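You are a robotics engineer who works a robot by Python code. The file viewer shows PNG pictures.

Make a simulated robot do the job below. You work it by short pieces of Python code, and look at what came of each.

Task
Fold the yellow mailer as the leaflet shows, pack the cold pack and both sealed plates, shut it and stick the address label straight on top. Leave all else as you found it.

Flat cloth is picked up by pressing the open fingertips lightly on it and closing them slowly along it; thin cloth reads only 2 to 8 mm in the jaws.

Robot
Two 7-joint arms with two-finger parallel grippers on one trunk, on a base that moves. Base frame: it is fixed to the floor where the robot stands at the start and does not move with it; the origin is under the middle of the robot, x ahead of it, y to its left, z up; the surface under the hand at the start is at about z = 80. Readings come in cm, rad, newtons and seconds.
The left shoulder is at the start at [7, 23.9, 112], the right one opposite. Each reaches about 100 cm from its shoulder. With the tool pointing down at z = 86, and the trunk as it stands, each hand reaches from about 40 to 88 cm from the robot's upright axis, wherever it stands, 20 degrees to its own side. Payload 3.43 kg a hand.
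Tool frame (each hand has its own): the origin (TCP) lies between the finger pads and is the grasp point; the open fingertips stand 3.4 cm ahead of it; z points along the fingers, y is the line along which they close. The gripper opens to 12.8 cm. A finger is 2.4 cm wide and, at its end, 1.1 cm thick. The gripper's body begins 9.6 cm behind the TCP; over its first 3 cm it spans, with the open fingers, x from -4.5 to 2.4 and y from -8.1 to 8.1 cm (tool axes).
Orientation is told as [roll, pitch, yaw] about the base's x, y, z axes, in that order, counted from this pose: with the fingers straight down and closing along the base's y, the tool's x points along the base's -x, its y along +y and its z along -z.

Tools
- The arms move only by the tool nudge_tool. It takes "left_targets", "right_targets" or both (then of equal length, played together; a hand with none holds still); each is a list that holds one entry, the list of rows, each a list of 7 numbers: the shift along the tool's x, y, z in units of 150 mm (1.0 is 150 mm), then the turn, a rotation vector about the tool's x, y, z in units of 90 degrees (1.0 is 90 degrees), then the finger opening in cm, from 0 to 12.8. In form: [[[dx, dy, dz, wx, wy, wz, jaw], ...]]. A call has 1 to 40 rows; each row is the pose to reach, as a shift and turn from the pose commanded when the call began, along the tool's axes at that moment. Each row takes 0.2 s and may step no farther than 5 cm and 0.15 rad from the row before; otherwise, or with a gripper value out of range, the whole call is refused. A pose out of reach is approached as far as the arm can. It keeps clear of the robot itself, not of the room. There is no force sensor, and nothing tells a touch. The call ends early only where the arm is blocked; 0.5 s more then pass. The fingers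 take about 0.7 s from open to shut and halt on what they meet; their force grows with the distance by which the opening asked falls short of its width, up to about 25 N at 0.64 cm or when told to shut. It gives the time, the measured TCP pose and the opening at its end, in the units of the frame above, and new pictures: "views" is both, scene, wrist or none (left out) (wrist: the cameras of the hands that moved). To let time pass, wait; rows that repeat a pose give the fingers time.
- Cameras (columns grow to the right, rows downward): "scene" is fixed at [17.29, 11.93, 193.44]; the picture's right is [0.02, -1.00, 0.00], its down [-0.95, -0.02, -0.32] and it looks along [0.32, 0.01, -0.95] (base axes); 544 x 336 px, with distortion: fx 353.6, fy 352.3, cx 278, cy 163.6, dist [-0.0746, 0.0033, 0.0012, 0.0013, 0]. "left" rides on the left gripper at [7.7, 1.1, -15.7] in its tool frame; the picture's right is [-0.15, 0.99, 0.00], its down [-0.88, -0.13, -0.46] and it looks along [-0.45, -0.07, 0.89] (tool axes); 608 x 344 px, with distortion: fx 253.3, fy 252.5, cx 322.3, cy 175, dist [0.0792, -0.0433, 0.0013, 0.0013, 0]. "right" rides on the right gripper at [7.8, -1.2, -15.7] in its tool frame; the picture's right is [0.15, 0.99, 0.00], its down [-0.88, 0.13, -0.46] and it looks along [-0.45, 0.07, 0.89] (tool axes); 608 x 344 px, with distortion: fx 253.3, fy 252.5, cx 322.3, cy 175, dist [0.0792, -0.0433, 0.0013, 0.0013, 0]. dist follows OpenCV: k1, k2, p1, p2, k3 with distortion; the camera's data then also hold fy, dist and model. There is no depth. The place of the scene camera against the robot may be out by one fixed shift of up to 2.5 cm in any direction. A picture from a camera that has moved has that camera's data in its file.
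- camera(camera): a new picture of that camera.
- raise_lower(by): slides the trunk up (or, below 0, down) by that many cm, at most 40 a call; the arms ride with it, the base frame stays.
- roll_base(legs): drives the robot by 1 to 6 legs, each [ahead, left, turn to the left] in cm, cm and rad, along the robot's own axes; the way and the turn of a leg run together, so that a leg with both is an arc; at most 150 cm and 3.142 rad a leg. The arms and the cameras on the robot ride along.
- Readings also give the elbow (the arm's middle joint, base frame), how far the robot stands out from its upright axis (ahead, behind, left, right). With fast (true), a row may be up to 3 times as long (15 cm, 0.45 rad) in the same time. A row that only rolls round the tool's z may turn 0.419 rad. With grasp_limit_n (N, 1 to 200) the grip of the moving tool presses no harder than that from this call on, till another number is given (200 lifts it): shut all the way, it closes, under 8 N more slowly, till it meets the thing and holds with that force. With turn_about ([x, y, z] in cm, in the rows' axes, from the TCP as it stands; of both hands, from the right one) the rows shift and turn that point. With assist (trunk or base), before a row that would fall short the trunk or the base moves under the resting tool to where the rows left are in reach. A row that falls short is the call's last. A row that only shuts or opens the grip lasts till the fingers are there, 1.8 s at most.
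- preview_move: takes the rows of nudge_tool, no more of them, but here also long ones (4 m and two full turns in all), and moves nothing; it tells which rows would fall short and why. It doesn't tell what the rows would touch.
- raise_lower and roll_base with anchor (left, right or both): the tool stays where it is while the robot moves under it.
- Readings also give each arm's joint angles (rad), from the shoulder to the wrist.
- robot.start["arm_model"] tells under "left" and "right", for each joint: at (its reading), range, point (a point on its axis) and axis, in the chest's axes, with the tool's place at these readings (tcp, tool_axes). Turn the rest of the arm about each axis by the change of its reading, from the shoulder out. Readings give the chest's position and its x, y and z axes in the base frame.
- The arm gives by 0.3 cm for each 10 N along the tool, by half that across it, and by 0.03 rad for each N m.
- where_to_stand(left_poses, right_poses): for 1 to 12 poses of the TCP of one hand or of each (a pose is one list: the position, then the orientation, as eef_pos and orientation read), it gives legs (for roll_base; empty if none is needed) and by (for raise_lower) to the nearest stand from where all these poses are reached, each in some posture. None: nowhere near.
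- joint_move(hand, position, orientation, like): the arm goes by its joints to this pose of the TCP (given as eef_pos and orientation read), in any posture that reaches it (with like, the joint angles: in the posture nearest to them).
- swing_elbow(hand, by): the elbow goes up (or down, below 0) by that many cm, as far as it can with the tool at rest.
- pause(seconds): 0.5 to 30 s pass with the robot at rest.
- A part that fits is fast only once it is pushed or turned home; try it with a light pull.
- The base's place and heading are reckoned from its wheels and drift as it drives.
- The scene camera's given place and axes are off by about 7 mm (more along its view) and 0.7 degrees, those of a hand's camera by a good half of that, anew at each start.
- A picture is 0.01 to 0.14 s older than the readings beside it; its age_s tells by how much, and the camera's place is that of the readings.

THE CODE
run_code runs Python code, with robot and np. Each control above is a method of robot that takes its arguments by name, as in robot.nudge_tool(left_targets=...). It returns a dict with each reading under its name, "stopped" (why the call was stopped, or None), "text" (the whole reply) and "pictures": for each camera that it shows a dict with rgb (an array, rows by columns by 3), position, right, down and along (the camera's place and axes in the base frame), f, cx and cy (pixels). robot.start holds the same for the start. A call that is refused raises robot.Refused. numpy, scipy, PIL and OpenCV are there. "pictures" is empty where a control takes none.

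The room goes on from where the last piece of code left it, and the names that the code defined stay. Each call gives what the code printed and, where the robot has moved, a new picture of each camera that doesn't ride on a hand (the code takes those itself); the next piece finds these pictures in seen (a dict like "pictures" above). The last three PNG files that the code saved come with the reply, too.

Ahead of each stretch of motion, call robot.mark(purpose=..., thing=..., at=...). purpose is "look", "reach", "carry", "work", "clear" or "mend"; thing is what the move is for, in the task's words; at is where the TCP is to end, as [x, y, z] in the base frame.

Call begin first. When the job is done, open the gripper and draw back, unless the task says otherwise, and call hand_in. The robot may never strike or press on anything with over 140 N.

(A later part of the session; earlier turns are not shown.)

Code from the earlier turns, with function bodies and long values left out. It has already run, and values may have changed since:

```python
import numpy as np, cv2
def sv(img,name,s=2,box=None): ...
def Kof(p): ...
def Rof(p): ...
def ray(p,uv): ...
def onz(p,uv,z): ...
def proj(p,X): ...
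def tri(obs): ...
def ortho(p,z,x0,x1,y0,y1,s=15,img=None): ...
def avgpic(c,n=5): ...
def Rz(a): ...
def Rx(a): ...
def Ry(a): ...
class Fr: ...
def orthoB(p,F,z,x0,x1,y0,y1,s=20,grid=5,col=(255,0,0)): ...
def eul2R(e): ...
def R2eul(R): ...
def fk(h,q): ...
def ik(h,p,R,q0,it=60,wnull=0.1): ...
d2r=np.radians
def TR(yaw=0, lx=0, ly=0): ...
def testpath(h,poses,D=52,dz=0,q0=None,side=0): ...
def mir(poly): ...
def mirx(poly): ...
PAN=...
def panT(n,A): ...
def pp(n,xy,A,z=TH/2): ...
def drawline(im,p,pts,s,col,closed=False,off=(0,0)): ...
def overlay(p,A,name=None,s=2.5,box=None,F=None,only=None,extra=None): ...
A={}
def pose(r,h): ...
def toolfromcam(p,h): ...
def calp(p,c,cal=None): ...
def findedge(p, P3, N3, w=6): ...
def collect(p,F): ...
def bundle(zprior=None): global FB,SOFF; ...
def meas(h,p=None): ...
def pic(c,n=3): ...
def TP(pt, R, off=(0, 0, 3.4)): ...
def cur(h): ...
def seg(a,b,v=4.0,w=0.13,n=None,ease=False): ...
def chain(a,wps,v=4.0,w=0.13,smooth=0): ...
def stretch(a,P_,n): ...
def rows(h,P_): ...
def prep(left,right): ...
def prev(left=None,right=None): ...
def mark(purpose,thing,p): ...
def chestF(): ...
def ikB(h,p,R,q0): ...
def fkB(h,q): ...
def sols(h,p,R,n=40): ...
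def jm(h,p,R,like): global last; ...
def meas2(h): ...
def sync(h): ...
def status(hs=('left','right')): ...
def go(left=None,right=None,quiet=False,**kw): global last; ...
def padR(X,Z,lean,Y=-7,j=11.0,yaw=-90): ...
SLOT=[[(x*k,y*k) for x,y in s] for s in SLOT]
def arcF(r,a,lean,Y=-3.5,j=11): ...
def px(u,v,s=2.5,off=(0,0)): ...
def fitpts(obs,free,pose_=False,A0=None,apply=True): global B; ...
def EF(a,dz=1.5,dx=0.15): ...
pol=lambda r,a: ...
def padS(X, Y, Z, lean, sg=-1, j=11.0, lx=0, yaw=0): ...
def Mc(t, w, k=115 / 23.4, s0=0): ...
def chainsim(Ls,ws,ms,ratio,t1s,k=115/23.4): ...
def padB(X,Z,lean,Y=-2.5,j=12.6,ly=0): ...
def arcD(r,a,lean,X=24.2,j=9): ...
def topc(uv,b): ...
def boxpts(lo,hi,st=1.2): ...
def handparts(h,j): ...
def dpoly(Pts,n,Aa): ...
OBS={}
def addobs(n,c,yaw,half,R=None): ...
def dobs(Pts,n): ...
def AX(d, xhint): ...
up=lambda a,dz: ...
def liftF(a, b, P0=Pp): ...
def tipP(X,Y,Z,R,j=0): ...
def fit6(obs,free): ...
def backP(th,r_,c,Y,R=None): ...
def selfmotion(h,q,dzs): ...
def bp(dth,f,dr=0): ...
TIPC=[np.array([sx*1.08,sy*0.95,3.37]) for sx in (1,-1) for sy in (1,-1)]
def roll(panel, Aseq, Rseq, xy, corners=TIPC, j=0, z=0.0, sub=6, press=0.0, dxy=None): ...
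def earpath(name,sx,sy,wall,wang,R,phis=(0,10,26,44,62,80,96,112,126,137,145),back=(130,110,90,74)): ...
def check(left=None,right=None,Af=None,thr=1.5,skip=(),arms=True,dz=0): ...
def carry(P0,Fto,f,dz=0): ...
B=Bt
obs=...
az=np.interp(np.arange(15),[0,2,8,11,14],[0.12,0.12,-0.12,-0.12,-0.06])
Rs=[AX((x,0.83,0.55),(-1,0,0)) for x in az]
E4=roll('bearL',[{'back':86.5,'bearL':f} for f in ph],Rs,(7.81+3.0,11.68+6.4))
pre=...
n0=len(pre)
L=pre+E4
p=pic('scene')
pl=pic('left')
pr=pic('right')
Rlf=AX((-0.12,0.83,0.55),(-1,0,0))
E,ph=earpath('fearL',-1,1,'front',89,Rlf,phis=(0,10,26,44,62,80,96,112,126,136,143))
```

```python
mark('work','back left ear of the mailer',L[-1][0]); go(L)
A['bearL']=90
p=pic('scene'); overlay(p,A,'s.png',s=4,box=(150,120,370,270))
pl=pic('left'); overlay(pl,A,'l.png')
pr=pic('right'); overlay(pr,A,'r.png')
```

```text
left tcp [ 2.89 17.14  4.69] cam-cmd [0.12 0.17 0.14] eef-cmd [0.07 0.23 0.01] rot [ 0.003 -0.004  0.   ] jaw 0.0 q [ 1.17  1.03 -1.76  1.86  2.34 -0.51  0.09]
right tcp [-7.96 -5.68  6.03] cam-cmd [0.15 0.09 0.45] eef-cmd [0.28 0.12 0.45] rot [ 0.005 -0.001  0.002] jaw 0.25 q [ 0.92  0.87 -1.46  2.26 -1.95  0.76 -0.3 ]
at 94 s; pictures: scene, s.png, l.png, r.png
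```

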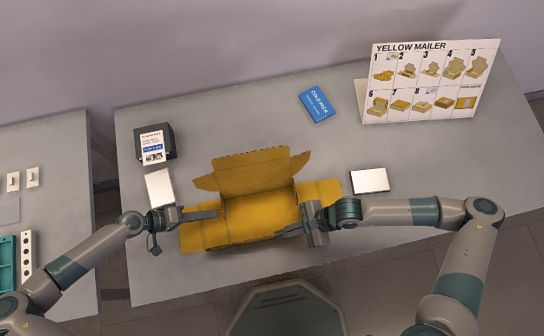

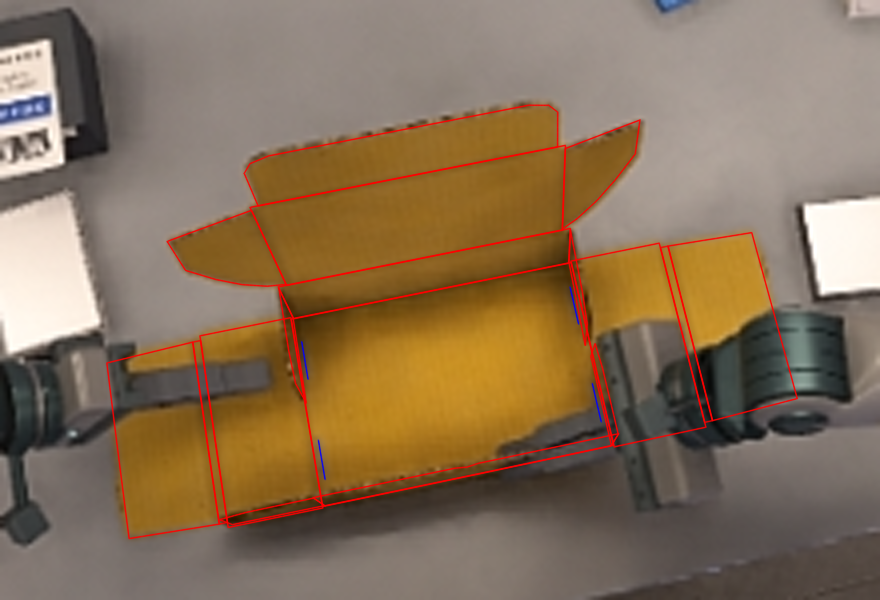

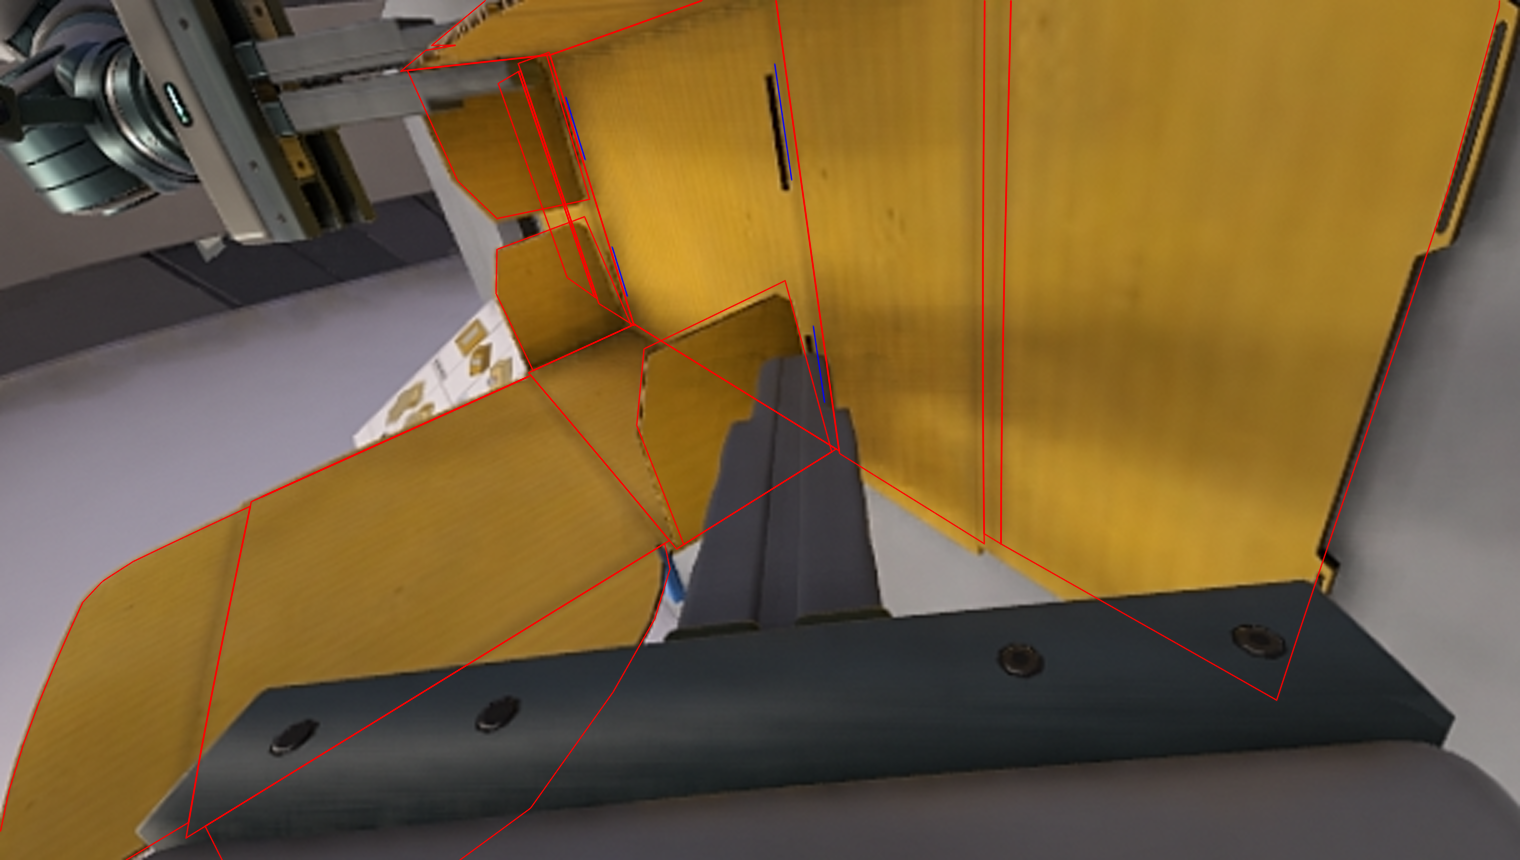

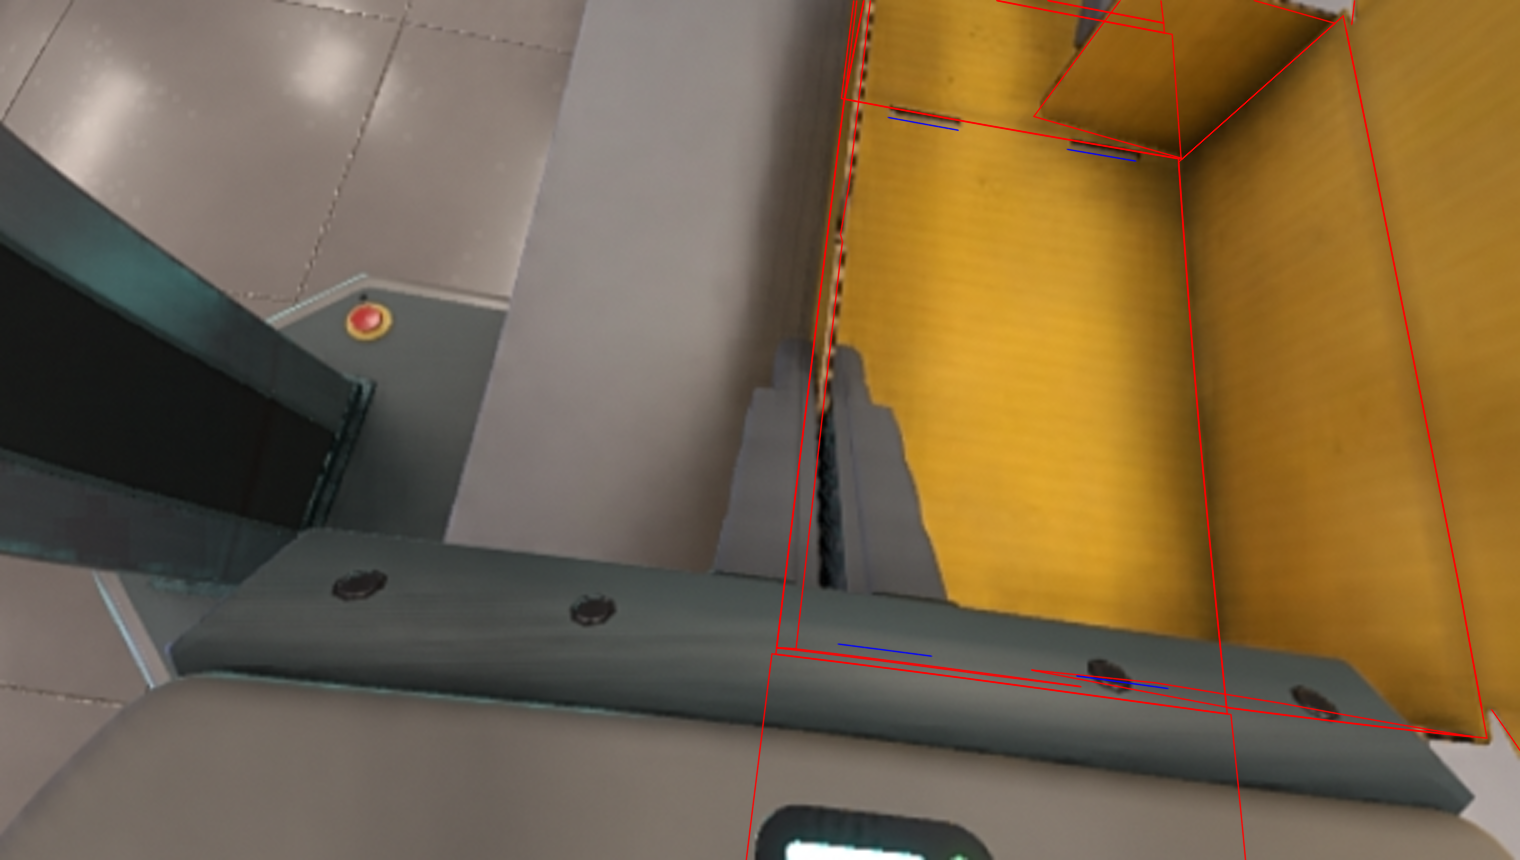

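```python
for n in PAN: print(n,PAN[n][0],PAN[n][1],PAN[n][2],np.round(PAN[n][3],2).tolist())
print(SLOT)
print({k:(np.round(B.b(v[0]),1),v[1:]) for k,v in OBS.items()})
sv(pl['rgb'],'l2.png',s=4,box=(230,0,608,260))
```

```text
base None None None [[-7.81, -11.89], [7.81, -11.89], [7.81, 11.89], [-7.81, 11.89]]
front base (-7.80878, 0.0) (0, 1) [[-7.81, -11.68], [-15.27, -11.68], [-15.27, -0.91], [-14.36, 0.0], [-15.27, 0.91], [-15.27, 11.68], [-7.81, 11.68]]
back base (7.80878, 0.0) (0, -1) [[7.81, -11.68], [15.27, -11.68], [15.27, 11.68], [7.81, 11.68]]
lid back (15.27365, 0.0) (0, -1) [[15.27, -11.03], [30.55, -11.03], [30.55, 11.03], [15.27, 11.03]]
tuck lid (30.5473, 0.0) (0, -1) [[30.55, -10.47], [35.81, -10.42], [37.02, -9.81], [37.58, -8.5], [37.58, 8.5], [37.02, 9.81], [35.81, 10.42], [30.55, 10.47]]
fearL front (0.0, 11.682825000000001) (1, 0) [[-8.04, 11.68], [-8.04, 19.12], [-13.45, 19.12], [-14.67, 16.89], [-14.97, 11.68]]
bearL back (0.0, 11.682825000000001) (1, 0) [[8.04, 11.68], [8.04, 19.12], [13.45, 19.12], [14.67, 16.89], [14.97, 11.68]]
dustL lid (0.0, 11.025350000000001) (1, 0) [[15.48, 11.03], [15.88, 12.44], [17.2, 14.16], [19.22, 15.78], [22.05, 17.45], [27.72, 17.45], [30.04, 11.03]]
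sideL base (0.0, 11.885125) (1, 0) [[-7.94, 11.89], [-7.94, 19.52], [7.94, 19.52], [7.94, 11.89]]
spineL sideL (0.0, 19.52195) (1, 0) [[-7.54, 19.52], [-7.54, 20.18], [7.54, 20.18], [7.54, 19.52]]
innerL spineL (0.0, 20.179425000000002) (1, 0) [[-7.54, 20.18], [-7.23, 27.41], [7.23, 27.41], [7.54, 20.18]]
fearR front (0.0, -11.682825000000001) (-1, 0) [[-8.04, -11.68], [-8.04, -19.12], [-13.45, -19.12], [-14.67, -16.89], [-14.97, -11.68]]
bearR back (0.0, -11.682825000000001) (-1, 0) [[8.04, -11.68], [8.04, -19.12], [13.45, -19.12], [14.67, -16.89], [14.97, -11.68]]
dustR lid (0.0, -11.025350000000001) (-1, 0) [[15.48, -11.03], [15.88, -12.44], [17.2, -14.16], [19.22, -15.78], [22.05, -17.45], [27.72, -17.45], [30.04, -11.03]]
sideR base (0.0, -11.885125) (-1, 0) [[-7.94, -11.89], [-7.94, -19.52], [7.94, -19.52], [7.94, -11.89]]
spineR sideR (0.0, -19.52195) (-1, 0) [[-7.54, -19.52], [-7.54, -20.18], [7.54, -20.18], [7.54, -19.52]]
innerR spineR (0.0, -20.179425000000002) (-1, 0) [[-7.54, -20.18], [-7.23, -27.41], [7.23, -27.41], [7.54, -20.18]]
[[(2.52875, 11.328800000000001), (5.76555, 11.328800000000001)], [(2.52875, -11.328800000000001), (5.76555, -11.328800000000001)], [(-2.52875, 11.328800000000001), (-5.76555, 11.328800000000001)], [(-2.52875, -11.328800000000001), (-5.76555, -11.328800000000001)]]
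{'plateL': (array([16.1, 31.7,  0.8]), (array([[ 0.94046075, -0.33990232,  0.        ],
       [ 0.33990232,  0.94046075,  0.        ],
       [ 0.        ,  0.        ,  1.        ]]), array([6.4 , 4.3 , 0.75]))), 'plateR': (array([  3.9, -37.5,   0.8]), (array([[ 0.17142914,  0.98519645,  0.        ],
       [-0.98519645,  0.17142914,  0.        ],
       [ 0.        ,  0.        ,  1.        ]]), array([6.4 , 4.3 , 0.75]))), 'cold': (array([ 35.6, -26.8,   1.1]), (array([[ 0.85832541, -0.51310572,  0.        ],
       [ 0.51310572,  0.85832541,  0.        ],
       [ 0.        ,  0.        ,  1.        ]]), array([6.6, 4.3, 1.1]))), 'disp': (array([31. , 30.9,  4.7]), (array([[ 0.96188022, -0.27347111,  0.        ],
       [ 0.27347111,  0.96188022,  0.        ],
       [ 0.        ,  0.        ,  1.        ]]), array([5.6, 5.8, 4.7]))), 'label': (array([28.2, 30.8,  9.5]), (array([[ 0.96188022, -0.27347111,  0.        ],
       [ 0.27347111,  0.96188022,  0.        ],
       [ 0.        ,  0.        ,  1.        ]]), array([5.5, 3.8, 0.1]))), 'leaf': (array([ 30. , -63.3,  12.6]), (array([[ 0.1145599 ,  0.54001872, -0.83382001],
       [-0.99341634,  0.06227448, -0.09615539],
       [ 0.        ,  0.83934598,  0.54359758]]), array([20.92825826, 14.75716982,  0.3       ])))}
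at 94 s; pictures: l2.png
```

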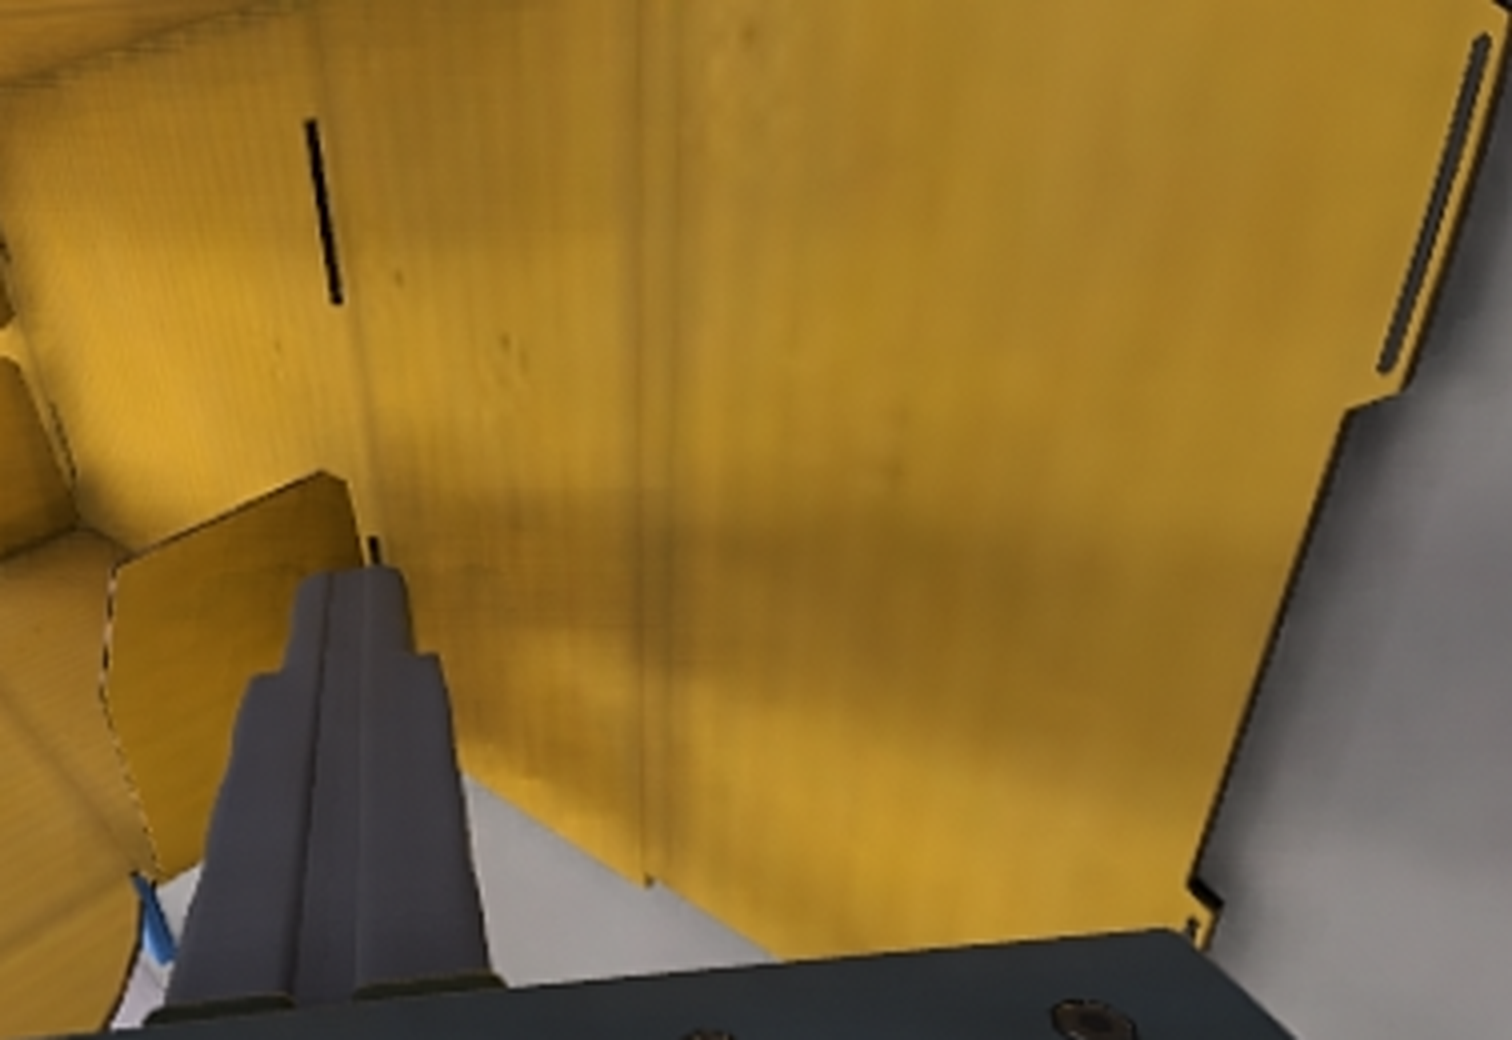

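```python
o=(230,0)
obs=[(pl,'sideL',(7.94,19.52),px(650,884,4,o)),(pl,'base',(-5.77,11.35),px(311,120,4,o)),(pl,'base',(-2.53,11.35),px(336,303,4,o)),(pl,'base',(2.53,11.35),px(373,538,4,o)),(pl,'base',(7.67,-11.55),px(78,524,4,o)),
(pr,'base',(-5.77,11.35),px(891,110)),(pr,'base',(-2.53,11.35),px(961,122)),(pr,'base',(2.53,11.35),px(1071,143)),(pr,'base',(5.77,11.35),px(1140,154))]
fitpts(obs,[],True)
c0=cur('left')
Rlf=AX((-0.12,0.83,0.55),(-1,0,0))
E,ph=earpath('fearL',-1,1,'front',89,Rlf,phis=(0,10,26,44,62,80,96,112,126,136,143))
Rm=AX((-0.09,0.83,0.55),(-1,0,0))
L=chain(c0,[tipP(0.5,18,3.4,Rm),tipP(-4.0,21.3,3.6,Rlf),tipP(-9.8,22.0,3.4,Rlf),tipP(-10.3,19.2,2.6,Rlf,)],v=3.0,smooth=1)+[ (E[0][0]+[-0.4,0,0],E[0][1],0)]+E
n0=len(L)-len(E)
check(left=L,Af=lambda i:{'fearL':0 if i<n0 else (ph[i-n0] if i-n0<11 else max(ph[i-n0],90))},thr=1.2)
prev(left=L)
```

```text
{'dx': np.float64(0.18), 'dy': np.float64(0.05), 'dyaw': np.float64(-0.31)} res [ 1.2 -0.9  3.3 -1.1  3.6 -0.7  2.6 -1.7  4.4 -1.4  0.7  2.4  0.9  2.9
  0.3  2.3  0.2  2.7]
fearL end contact [-10.8  18.1]
23 rows: left/f-/fearL -0.1@14; left/f+/base 1.1@18; left/f+/fearL -0.0@8; left/f+/sideL 1.1@10; right/f-/front 0.2@0; right/f+/front 0.0@0; hands 11.2@18
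left q end [ 0.99  1.13 -1.64  2.03  2.08 -0.4   0.27] min [ 0.92  1.04 -1.84  1.87  1.81 -0.54 -0.06] max [ 1.13  1.35 -1.63  2.15  2.34 -0.24  0.59]
23 rows; every row is in reach
at 94 s; pictures: scene
```

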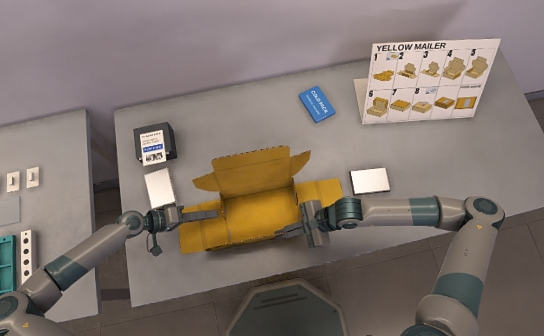

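```python
mark('work','front left ear of the mailer',L[-1][0]); go(L)
A['fearL']=90
p=pic('scene'); overlay(p,A,'s.png',s=4,box=(150,120,370,270))
pl=pic('left'); overlay(pl,A,'l.png')
pr=pic('right'); overlay(pr,A,'r.png')
```

```text
left tcp [-3.28 16.98  4.26] cam-cmd [-0.05  0.2   0.03] eef-cmd [-0.01  0.13  0.07] rot [-0.    -0.005 -0.004] jaw 0.0 q [ 1.16  1.12 -1.85  2.04  2.22 -0.33  0.15]
right tcp [-8.07 -5.82  6.05] cam-cmd [0.18 0.04 0.46] eef-cmd [0.25 0.1  0.44] rot [ 0.004 -0.001  0.003] jaw 0.25 q [ 0.92  0.87 -1.46  2.26 -1.94  0.76 -0.3 ]
at 99 s; pictures: scene, s.png, l.png, r.png
```

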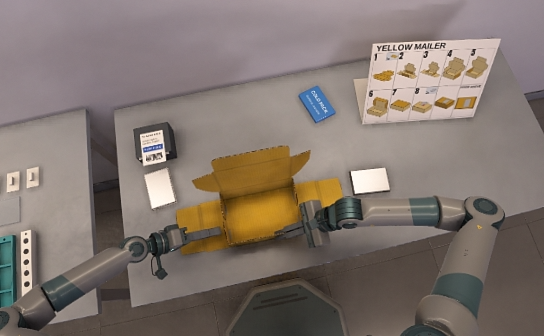

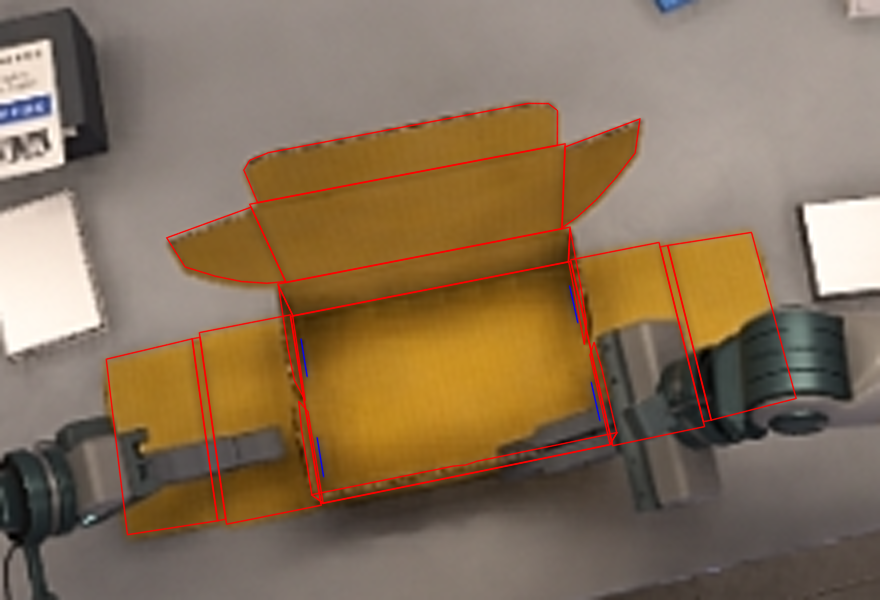

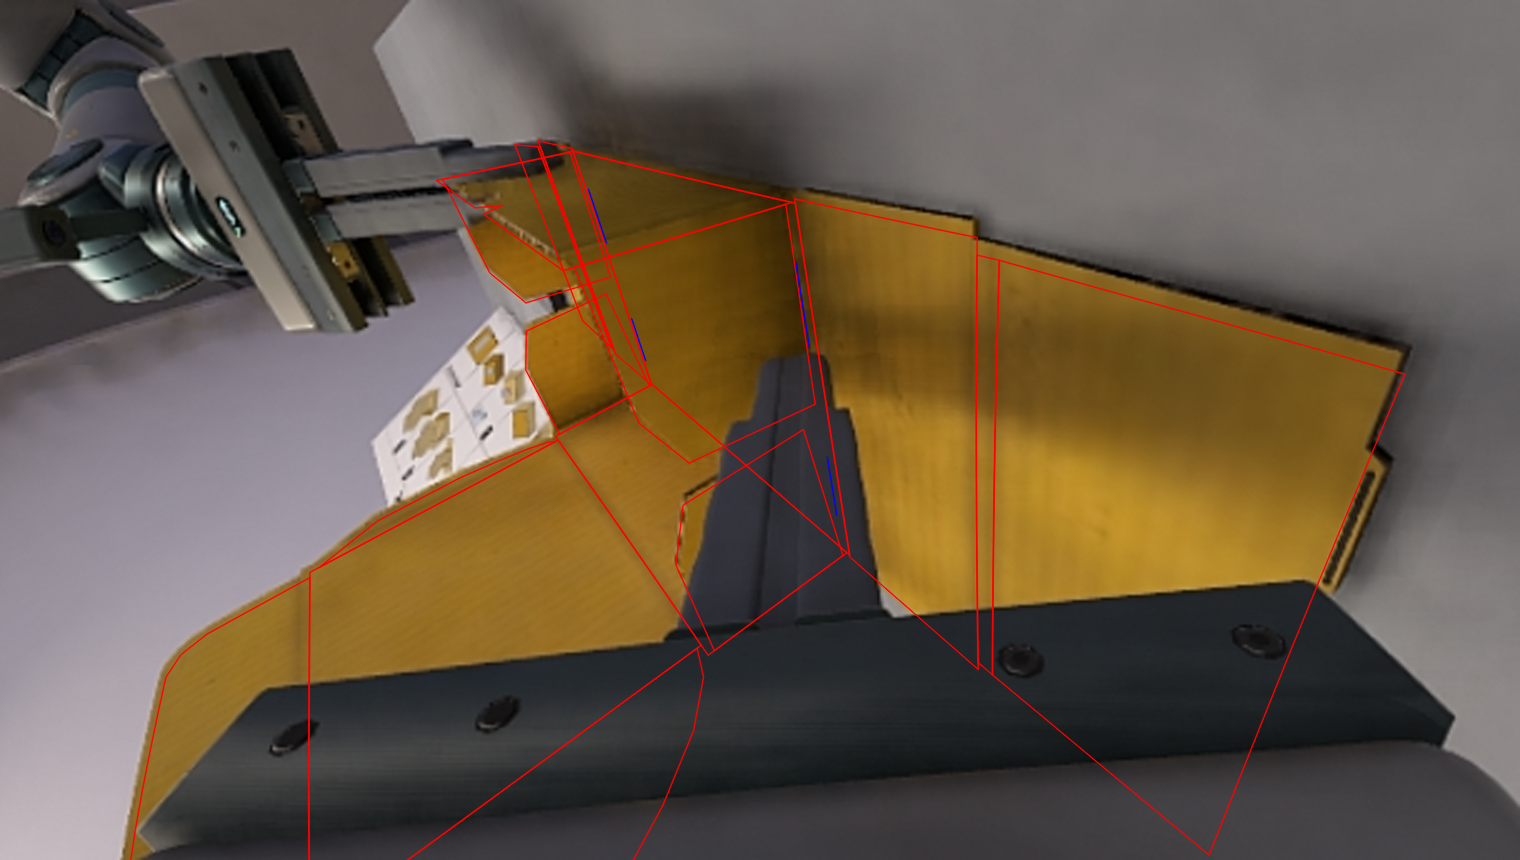

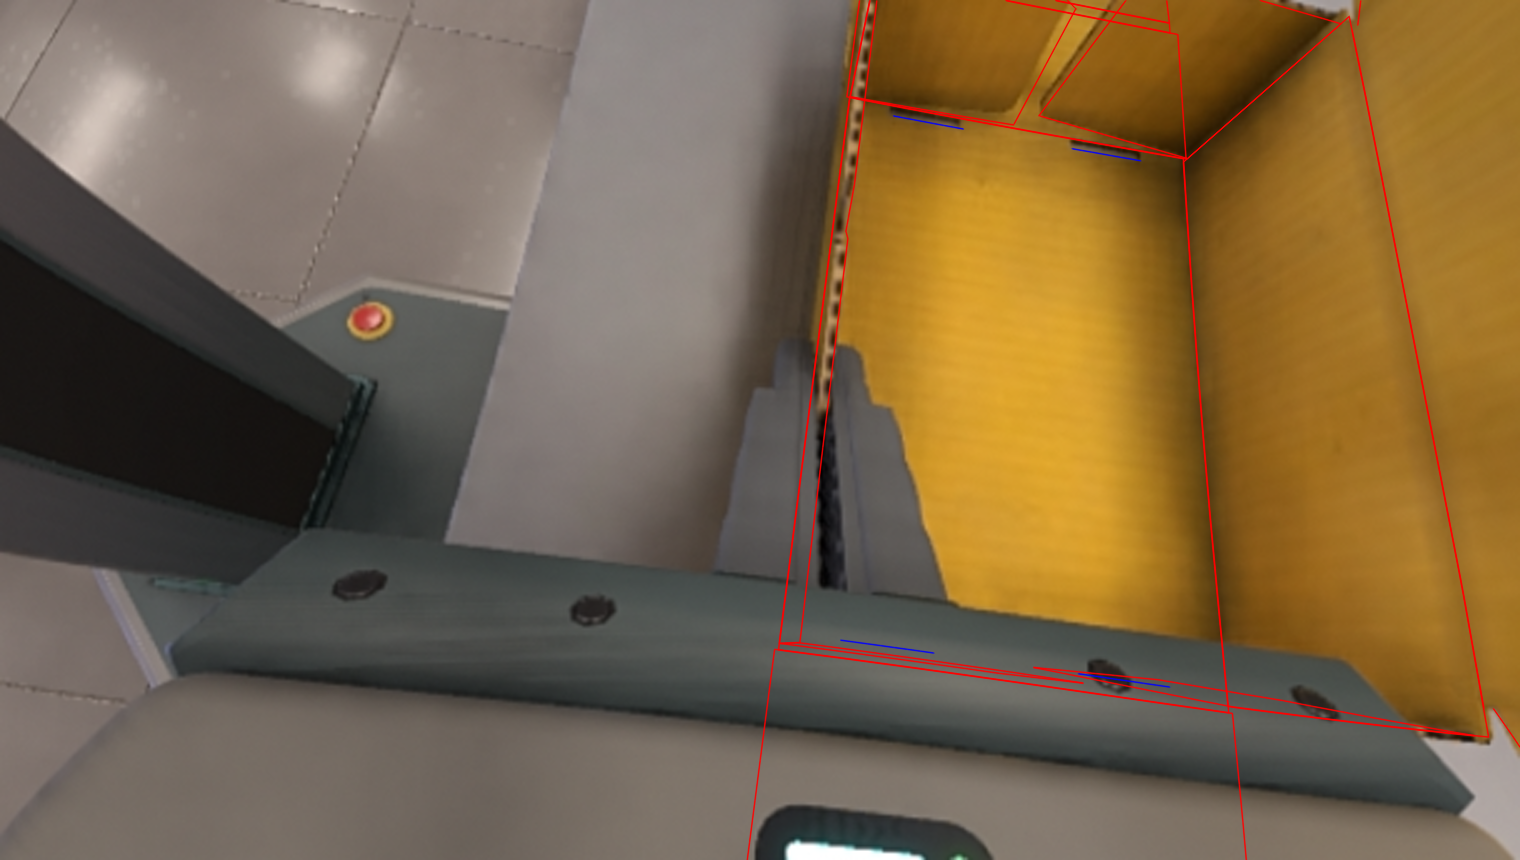

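```python
SLOT=[[(a[0],np.sign(a[1])*11.45) for a in s_] for s_ in SLOT]
obs=[(pl,'sideL',(-7.94,19.52),px(975,217)),(pl,'innerL',(-7.23,27.41),px(1406,347)),(pl,'sideL',(-7.94,11.9),px(797,189)),(pl,'lid',(15.27,-11.3),px(556,438)),(pl,'base',(7.67,-11.55),px(648,383)),
(pr,'base',(-5.77,11.6),px(891,110)),(pr,'base',(-2.53,11.6),px(961,122)),(pr,'base',(2.53,11.6),px(1071,143)),(pr,'base',(5.77,11.6),px(1140,154))]
fitpts(obs,[],True)
def sideA(sd,al,ga): 
    b=(ga-al)/2; return {'side'+sd:al,'spine'+sd:b,'inner'+sd:b}
def rollpose(P0,deg,Yp,dz=0):
    R=Rx(d2r(deg)); o=np.array([0,Yp,0.]); return (R@(P0[0]+[0,0,dz]-o)+o,R@P0[1],P0[2])
c0=cur('left'); r0=cur('right'); print(r0[0],r0[0]+r0[1]@[0,0,3.4])
Xs=-1.5
R58=TR(0,0,58)
L=chain(c0,[tipP(-2.2,22,3.4,R58),tipP(Xs,29.3,2.8,R58),tipP(Xs,30.0,1.4,R58)],v=4.0,smooth=1)
n1=len(L); print(n1,[np.round(p_+R_@[0,0,3.4],1) for p_,R_,_ in L])
Rr=[r0]*(n1-3)+[rollpose(r0,0,-27.4,0.42)]+[rollpose(r0,a,-27.4,0.42) for a in (1.0,2.6,4.4,5.5,5.5,5.5)]
L=L+[L[-1]]*1+[tipP(Xs,29.3,1.4,R58),tipP(Xs,27.4,1.4,R58),tipP(Xs,25.9,1.4,R58)]
print(len(L),len(Rr))
check(left=L,right=Rr,thr=1.2); prev(left=L,right=Rr)
```

```text
{'dx': np.float64(-0.1), 'dy': np.float64(-0.0), 'dyaw': np.float64(0.62)} res [-0.5  2.3  0.4 -0.  -2.1  0.6  0.4  0.3  1.7  0.2 -1.1  0.3 -1.   0.6
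 -1.7 -0.4 -1.8 -0.1]
[-8.21374879 -5.77404609  5.58379689] [-8.15986899 -3.37012066  3.18      ]
6 [array([-2.4, 16.7,  2.7]), array([-2.3, 19.3,  3.1]), array([-2.1, 22.2,  3.2]), array([-1.8, 25.6,  3.1]), array([-1.6, 28.6,  2.5]), array([-1.5, 30. ,  1.4])]
10 10
10 rows: left/f-/innerL 1.1@8; left/f+/table 0.5@5; left/f+/innerL 0.2@9; right/f-/front 0.1@7; right/f+/front 0.1@0; hands 19.0@0
left q end [ 0.87  1.22 -1.46  1.73  2.46 -0.83 -0.18] min [ 0.87  1.16 -1.71  1.65  2.3  -0.92 -0.28] max [ 1.06  1.26 -1.46  1.98  2.54 -0.48  0.05]
right q end [ 0.92  0.92 -1.44  2.26 -1.83  0.67 -0.4 ] min [ 0.92  0.86 -1.46  2.24 -1.95  0.67 -0.4 ] max [ 0.92  0.92 -1.44  2.26 -1.83  0.77 -0.29]
10 rows; every row is in reach
at 99 s; pictures: scene
```

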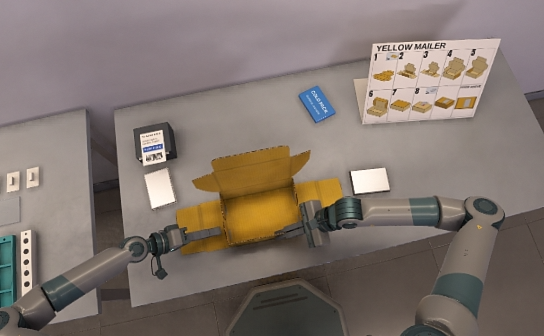

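```python
La=L[:6]+[L[5],tipP(Xs,29.7,1.4,R58)]; Ra=Rr[:8]
mark('reach','left side flap of the mailer',La[-1][0]); go(left=La,right=Ra)
p=pic('scene'); overlay(p,A,'s.png',s=4,box=(150,120,370,270))
pl=pic('left'); 
ed=rollpose((np.zeros(3),np.eye(3),0),5.5,-27.4)
ex=[pp(n,PAN[n][3]+[PAN[n][3][0]] if isinstance(PAN[n][3],list) else np.r_[PAN[n][3],PAN[n][3][:1]],A)@ed[1].T+ed[0] for n in ('innerL','sideL','back','lid')]
overlay(pl,A,'l.png',only=[],extra=ex)
```

```text
left tcp [-1.49 32.7   3.3 ] cam-cmd [0.01 0.12 0.1 ] eef-cmd [0.08 0.18 0.1 ] rot [-0.    -0.005  0.003] jaw 0.0 q [ 0.98  1.26 -1.6   1.68  2.57 -0.88 -0.31]
right tcp [-8.04 -6.46  8.06] cam-cmd [ 0.17 -0.01  0.01] eef-cmd [0.19 0.08 0.04] rot [-0.001  0.002  0.005] jaw 0.25 q [ 0.92  0.92 -1.44  2.26 -1.82  0.67 -0.42]
at 101 s; pictures: scene, s.png, l.png
```

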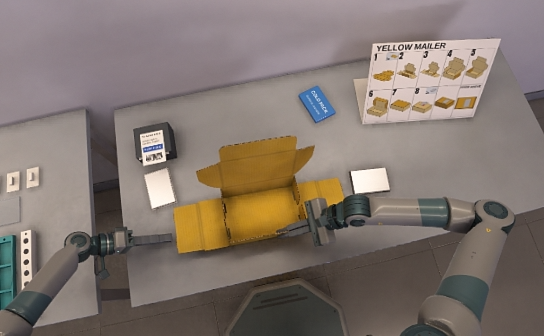

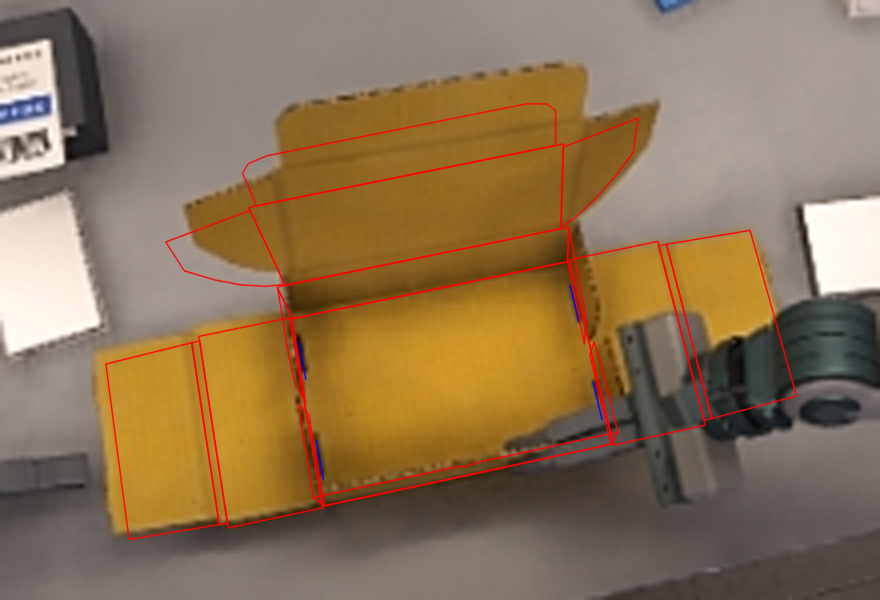

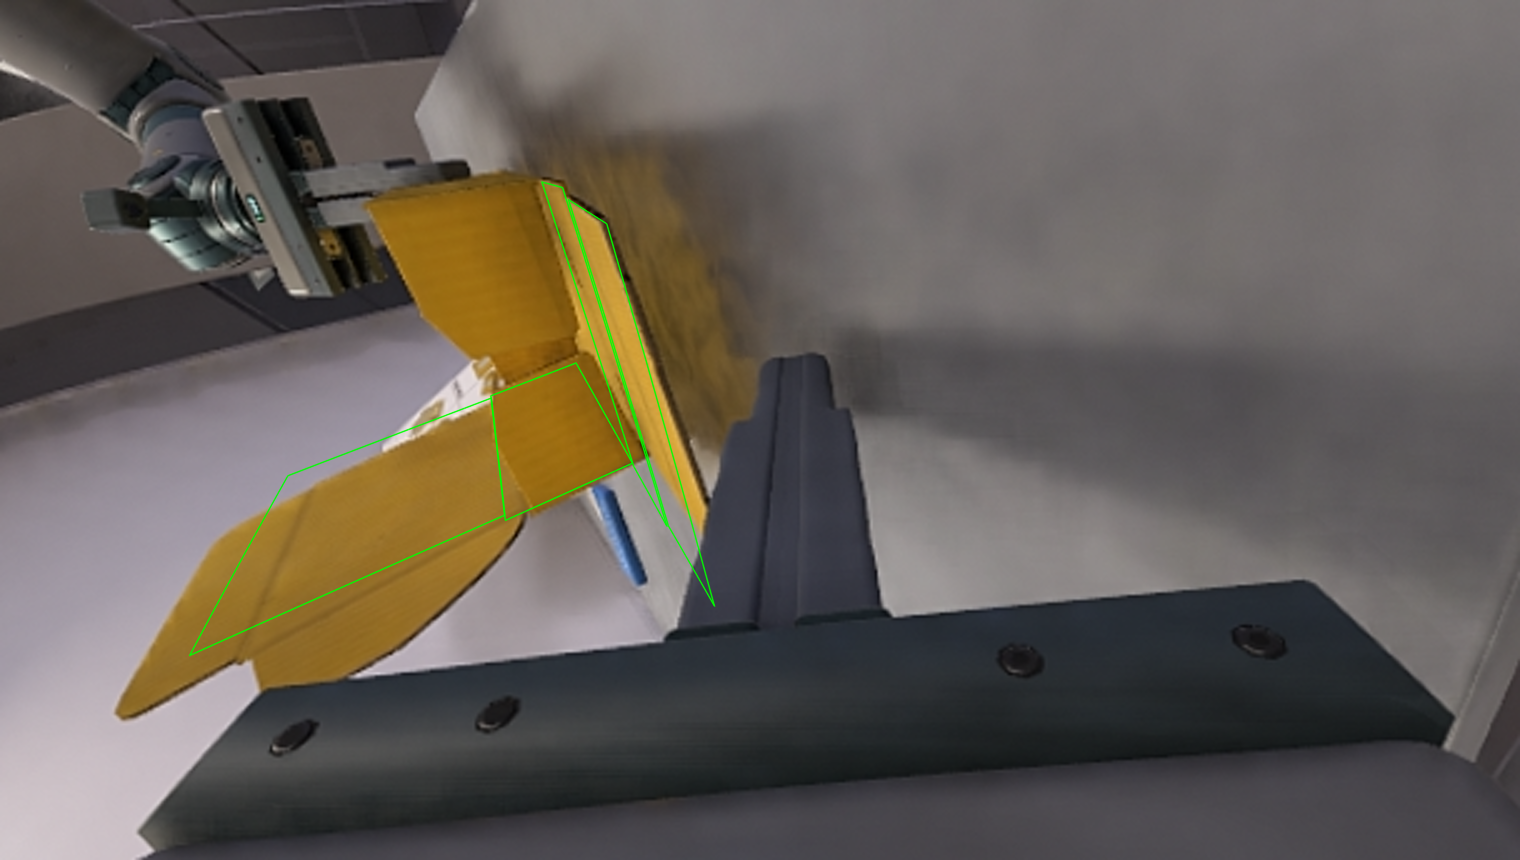

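```python
def sidepath(sd,seq,X,s0):
    # seq rows: (alpha,gamma,lean,jaw); inner finger rolls on the inner panel's outer face
    sg=1 if sd=='L' else -1
    As=[sideA(sd,a,g) for a,g,l,j in seq]; Rs=[TR(0,0,sg*l) for a,g,l,j in seq]
    P_=roll('inner'+sd,As,Rs,(X,sg*(20.18+s0)),corners=[np.array([0,-sg*0.97,3.37]),np.array([0,-sg*0.05,3.37])])
    return [(p_+R_@[0,sg*q[3]/2,0],R_,q[3]) for (p_,R_,_),q in zip(P_,seq)],As
seq1=[(25,32,58,0),(34,43,56,0),(44,55,52,0),(54,69,47,0),(63,83,42,1.0),(71,98,35,2.2),(78,113,28,3.4),(83,128,21,4.6),(87,143,14,5.8),(89,158,7,7.0),(90,170,2,7.8)]
S1,As1=sidepath('L',seq1,Xs,5.3)
ins=[tipP(Xs,28.5,1.35,R58),tipP(Xs,26.8,1.35,R58)]+[tipP(Xs,25.5,1.35,R58)]*3+[tipP(Xs,25.4,1.9,R58),tipP(Xs,25.05,3.4,R58)]
Rr=[rollpose(r0,a,-27.4,0.42) for a in (5.5,5.5,4.8,2.9,1.0,0)]+[r0]
L=ins+S1
for p_,R_,j_ in L: print(np.round(p_+R_@[0,-j_/2,3.4],1),np.round(p_+R_@[0,j_/2,3.4],1),j_)
check(left=L,right=Rr,Af=lambda i: As1[i-len(ins)] if i>=len(ins) else {},thr=1.5); prev(left=L,right=Rr)
```

```text
innerL end contact [-1.5 25.5]
[-1.5 28.5  1.4] [-1.5 28.5  1.4] 0
[-1.5 26.8  1.4] [-1.5 26.8  1.4] 0
[-1.5 25.5  1.4] [-1.5 25.5  1.4] 0
[-1.5 25.5  1.4] [-1.5 25.5  1.4] 0
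[-1.5 25.5  1.4] [-1.5 25.5  1.4] 0
[-1.5 25.4  1.9] [-1.5 25.4  1.9] 0
[-1.5 25.   3.4] [-1.5 25.   3.4] 0
[-1.5 24.4  5.5] [-1.5 24.4  5.5] 0
[-1.5 23.2  7.5] [-1.5 23.2  7.5] 0
[-1.5 21.5  9.4] [-1.5 21.5  9.4] 0
[-1.5 19.4 11.1] [-1.5 19.4 11.1] 0
[-1.5 17.  12.1] [-1.5 17.8 11.5] 1.0
[-1.5 14.6 12.7] [-1.5 16.4 11.4] 2.2
[-1.5 12.3 12.7] [-1.5 15.3 11.1] 3.4
[-1.5 10.4 12.2] [-1.5 14.7 10.6] 4.6
[-1.5  8.8 11.4] [-1.5 14.4 10. ] 5.8
[-1.5  7.8 10.3] [-1.5 14.7  9.4] 7.0
[-1.5  7.2  9.3] [-1.5 15.   9. ] 7.8
18 rows: left/f-/table 1.4@0; left/f-/innerL -0.1@9; left/f+/table 0.5@0; left/f+/innerL 0.2@1; right/f-/front 0.1@0; right/f+/front 0.1@6; hands 11.2@17
left q end [ 1.54  0.61 -1.76  2.16  1.43 -1.38  1.58] min [ 0.91  0.61 -1.76  1.68  1.43 -1.38 -0.27] max [ 1.54  1.26 -1.46  2.21  2.54 -0.79  1.58]
right q end [ 0.91  0.86 -1.45  2.25 -1.95  0.77 -0.3 ] min [ 0.91  0.86 -1.45  2.25 -1.95  0.67 -0.4 ] max [ 0.92  0.92 -1.44  2.26 -1.83  0.77 -0.29]
18 rows; every row is in reach
at 101 s; pictures: scene
```

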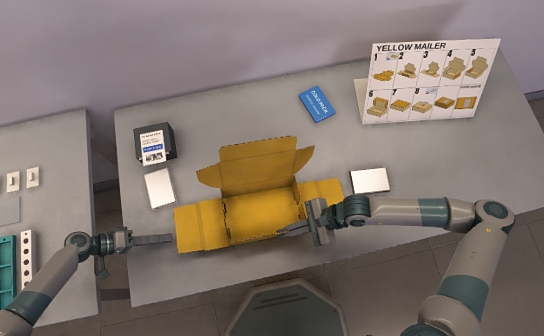

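```python
mark('work','left side wall of the mailer',L[-1][0]); go(left=L,right=Rr)
A.update(As1[-1])
p=pic('scene'); overlay(p,A,'s.png',s=4,box=(150,120,370,270))
pl=pic('left'); overlay(pl,A,'l.png')
pr=pic('right'); overlay(pr,A,'r.png')
```

```text
left tcp [-1.5  11.34 12.72] cam-cmd [0.   0.09 0.19] eef-cmd [0.11 0.06 0.17] rot [ 0.001 -0.007  0.001] jaw 7.85 q [ 1.71  0.57 -1.95  2.18  1.48 -1.22  1.61]
right tcp [-8.12 -5.69  5.99] cam-cmd [0.1  0.09 0.4 ] eef-cmd [0.17 0.22 0.29] rot [ 0.005 -0.003  0.001] jaw 0.25 q [ 0.94  0.87 -1.47  2.26 -1.95  0.76 -0.28]
at 105 s; pictures: scene, s.png, l.png, r.png
```

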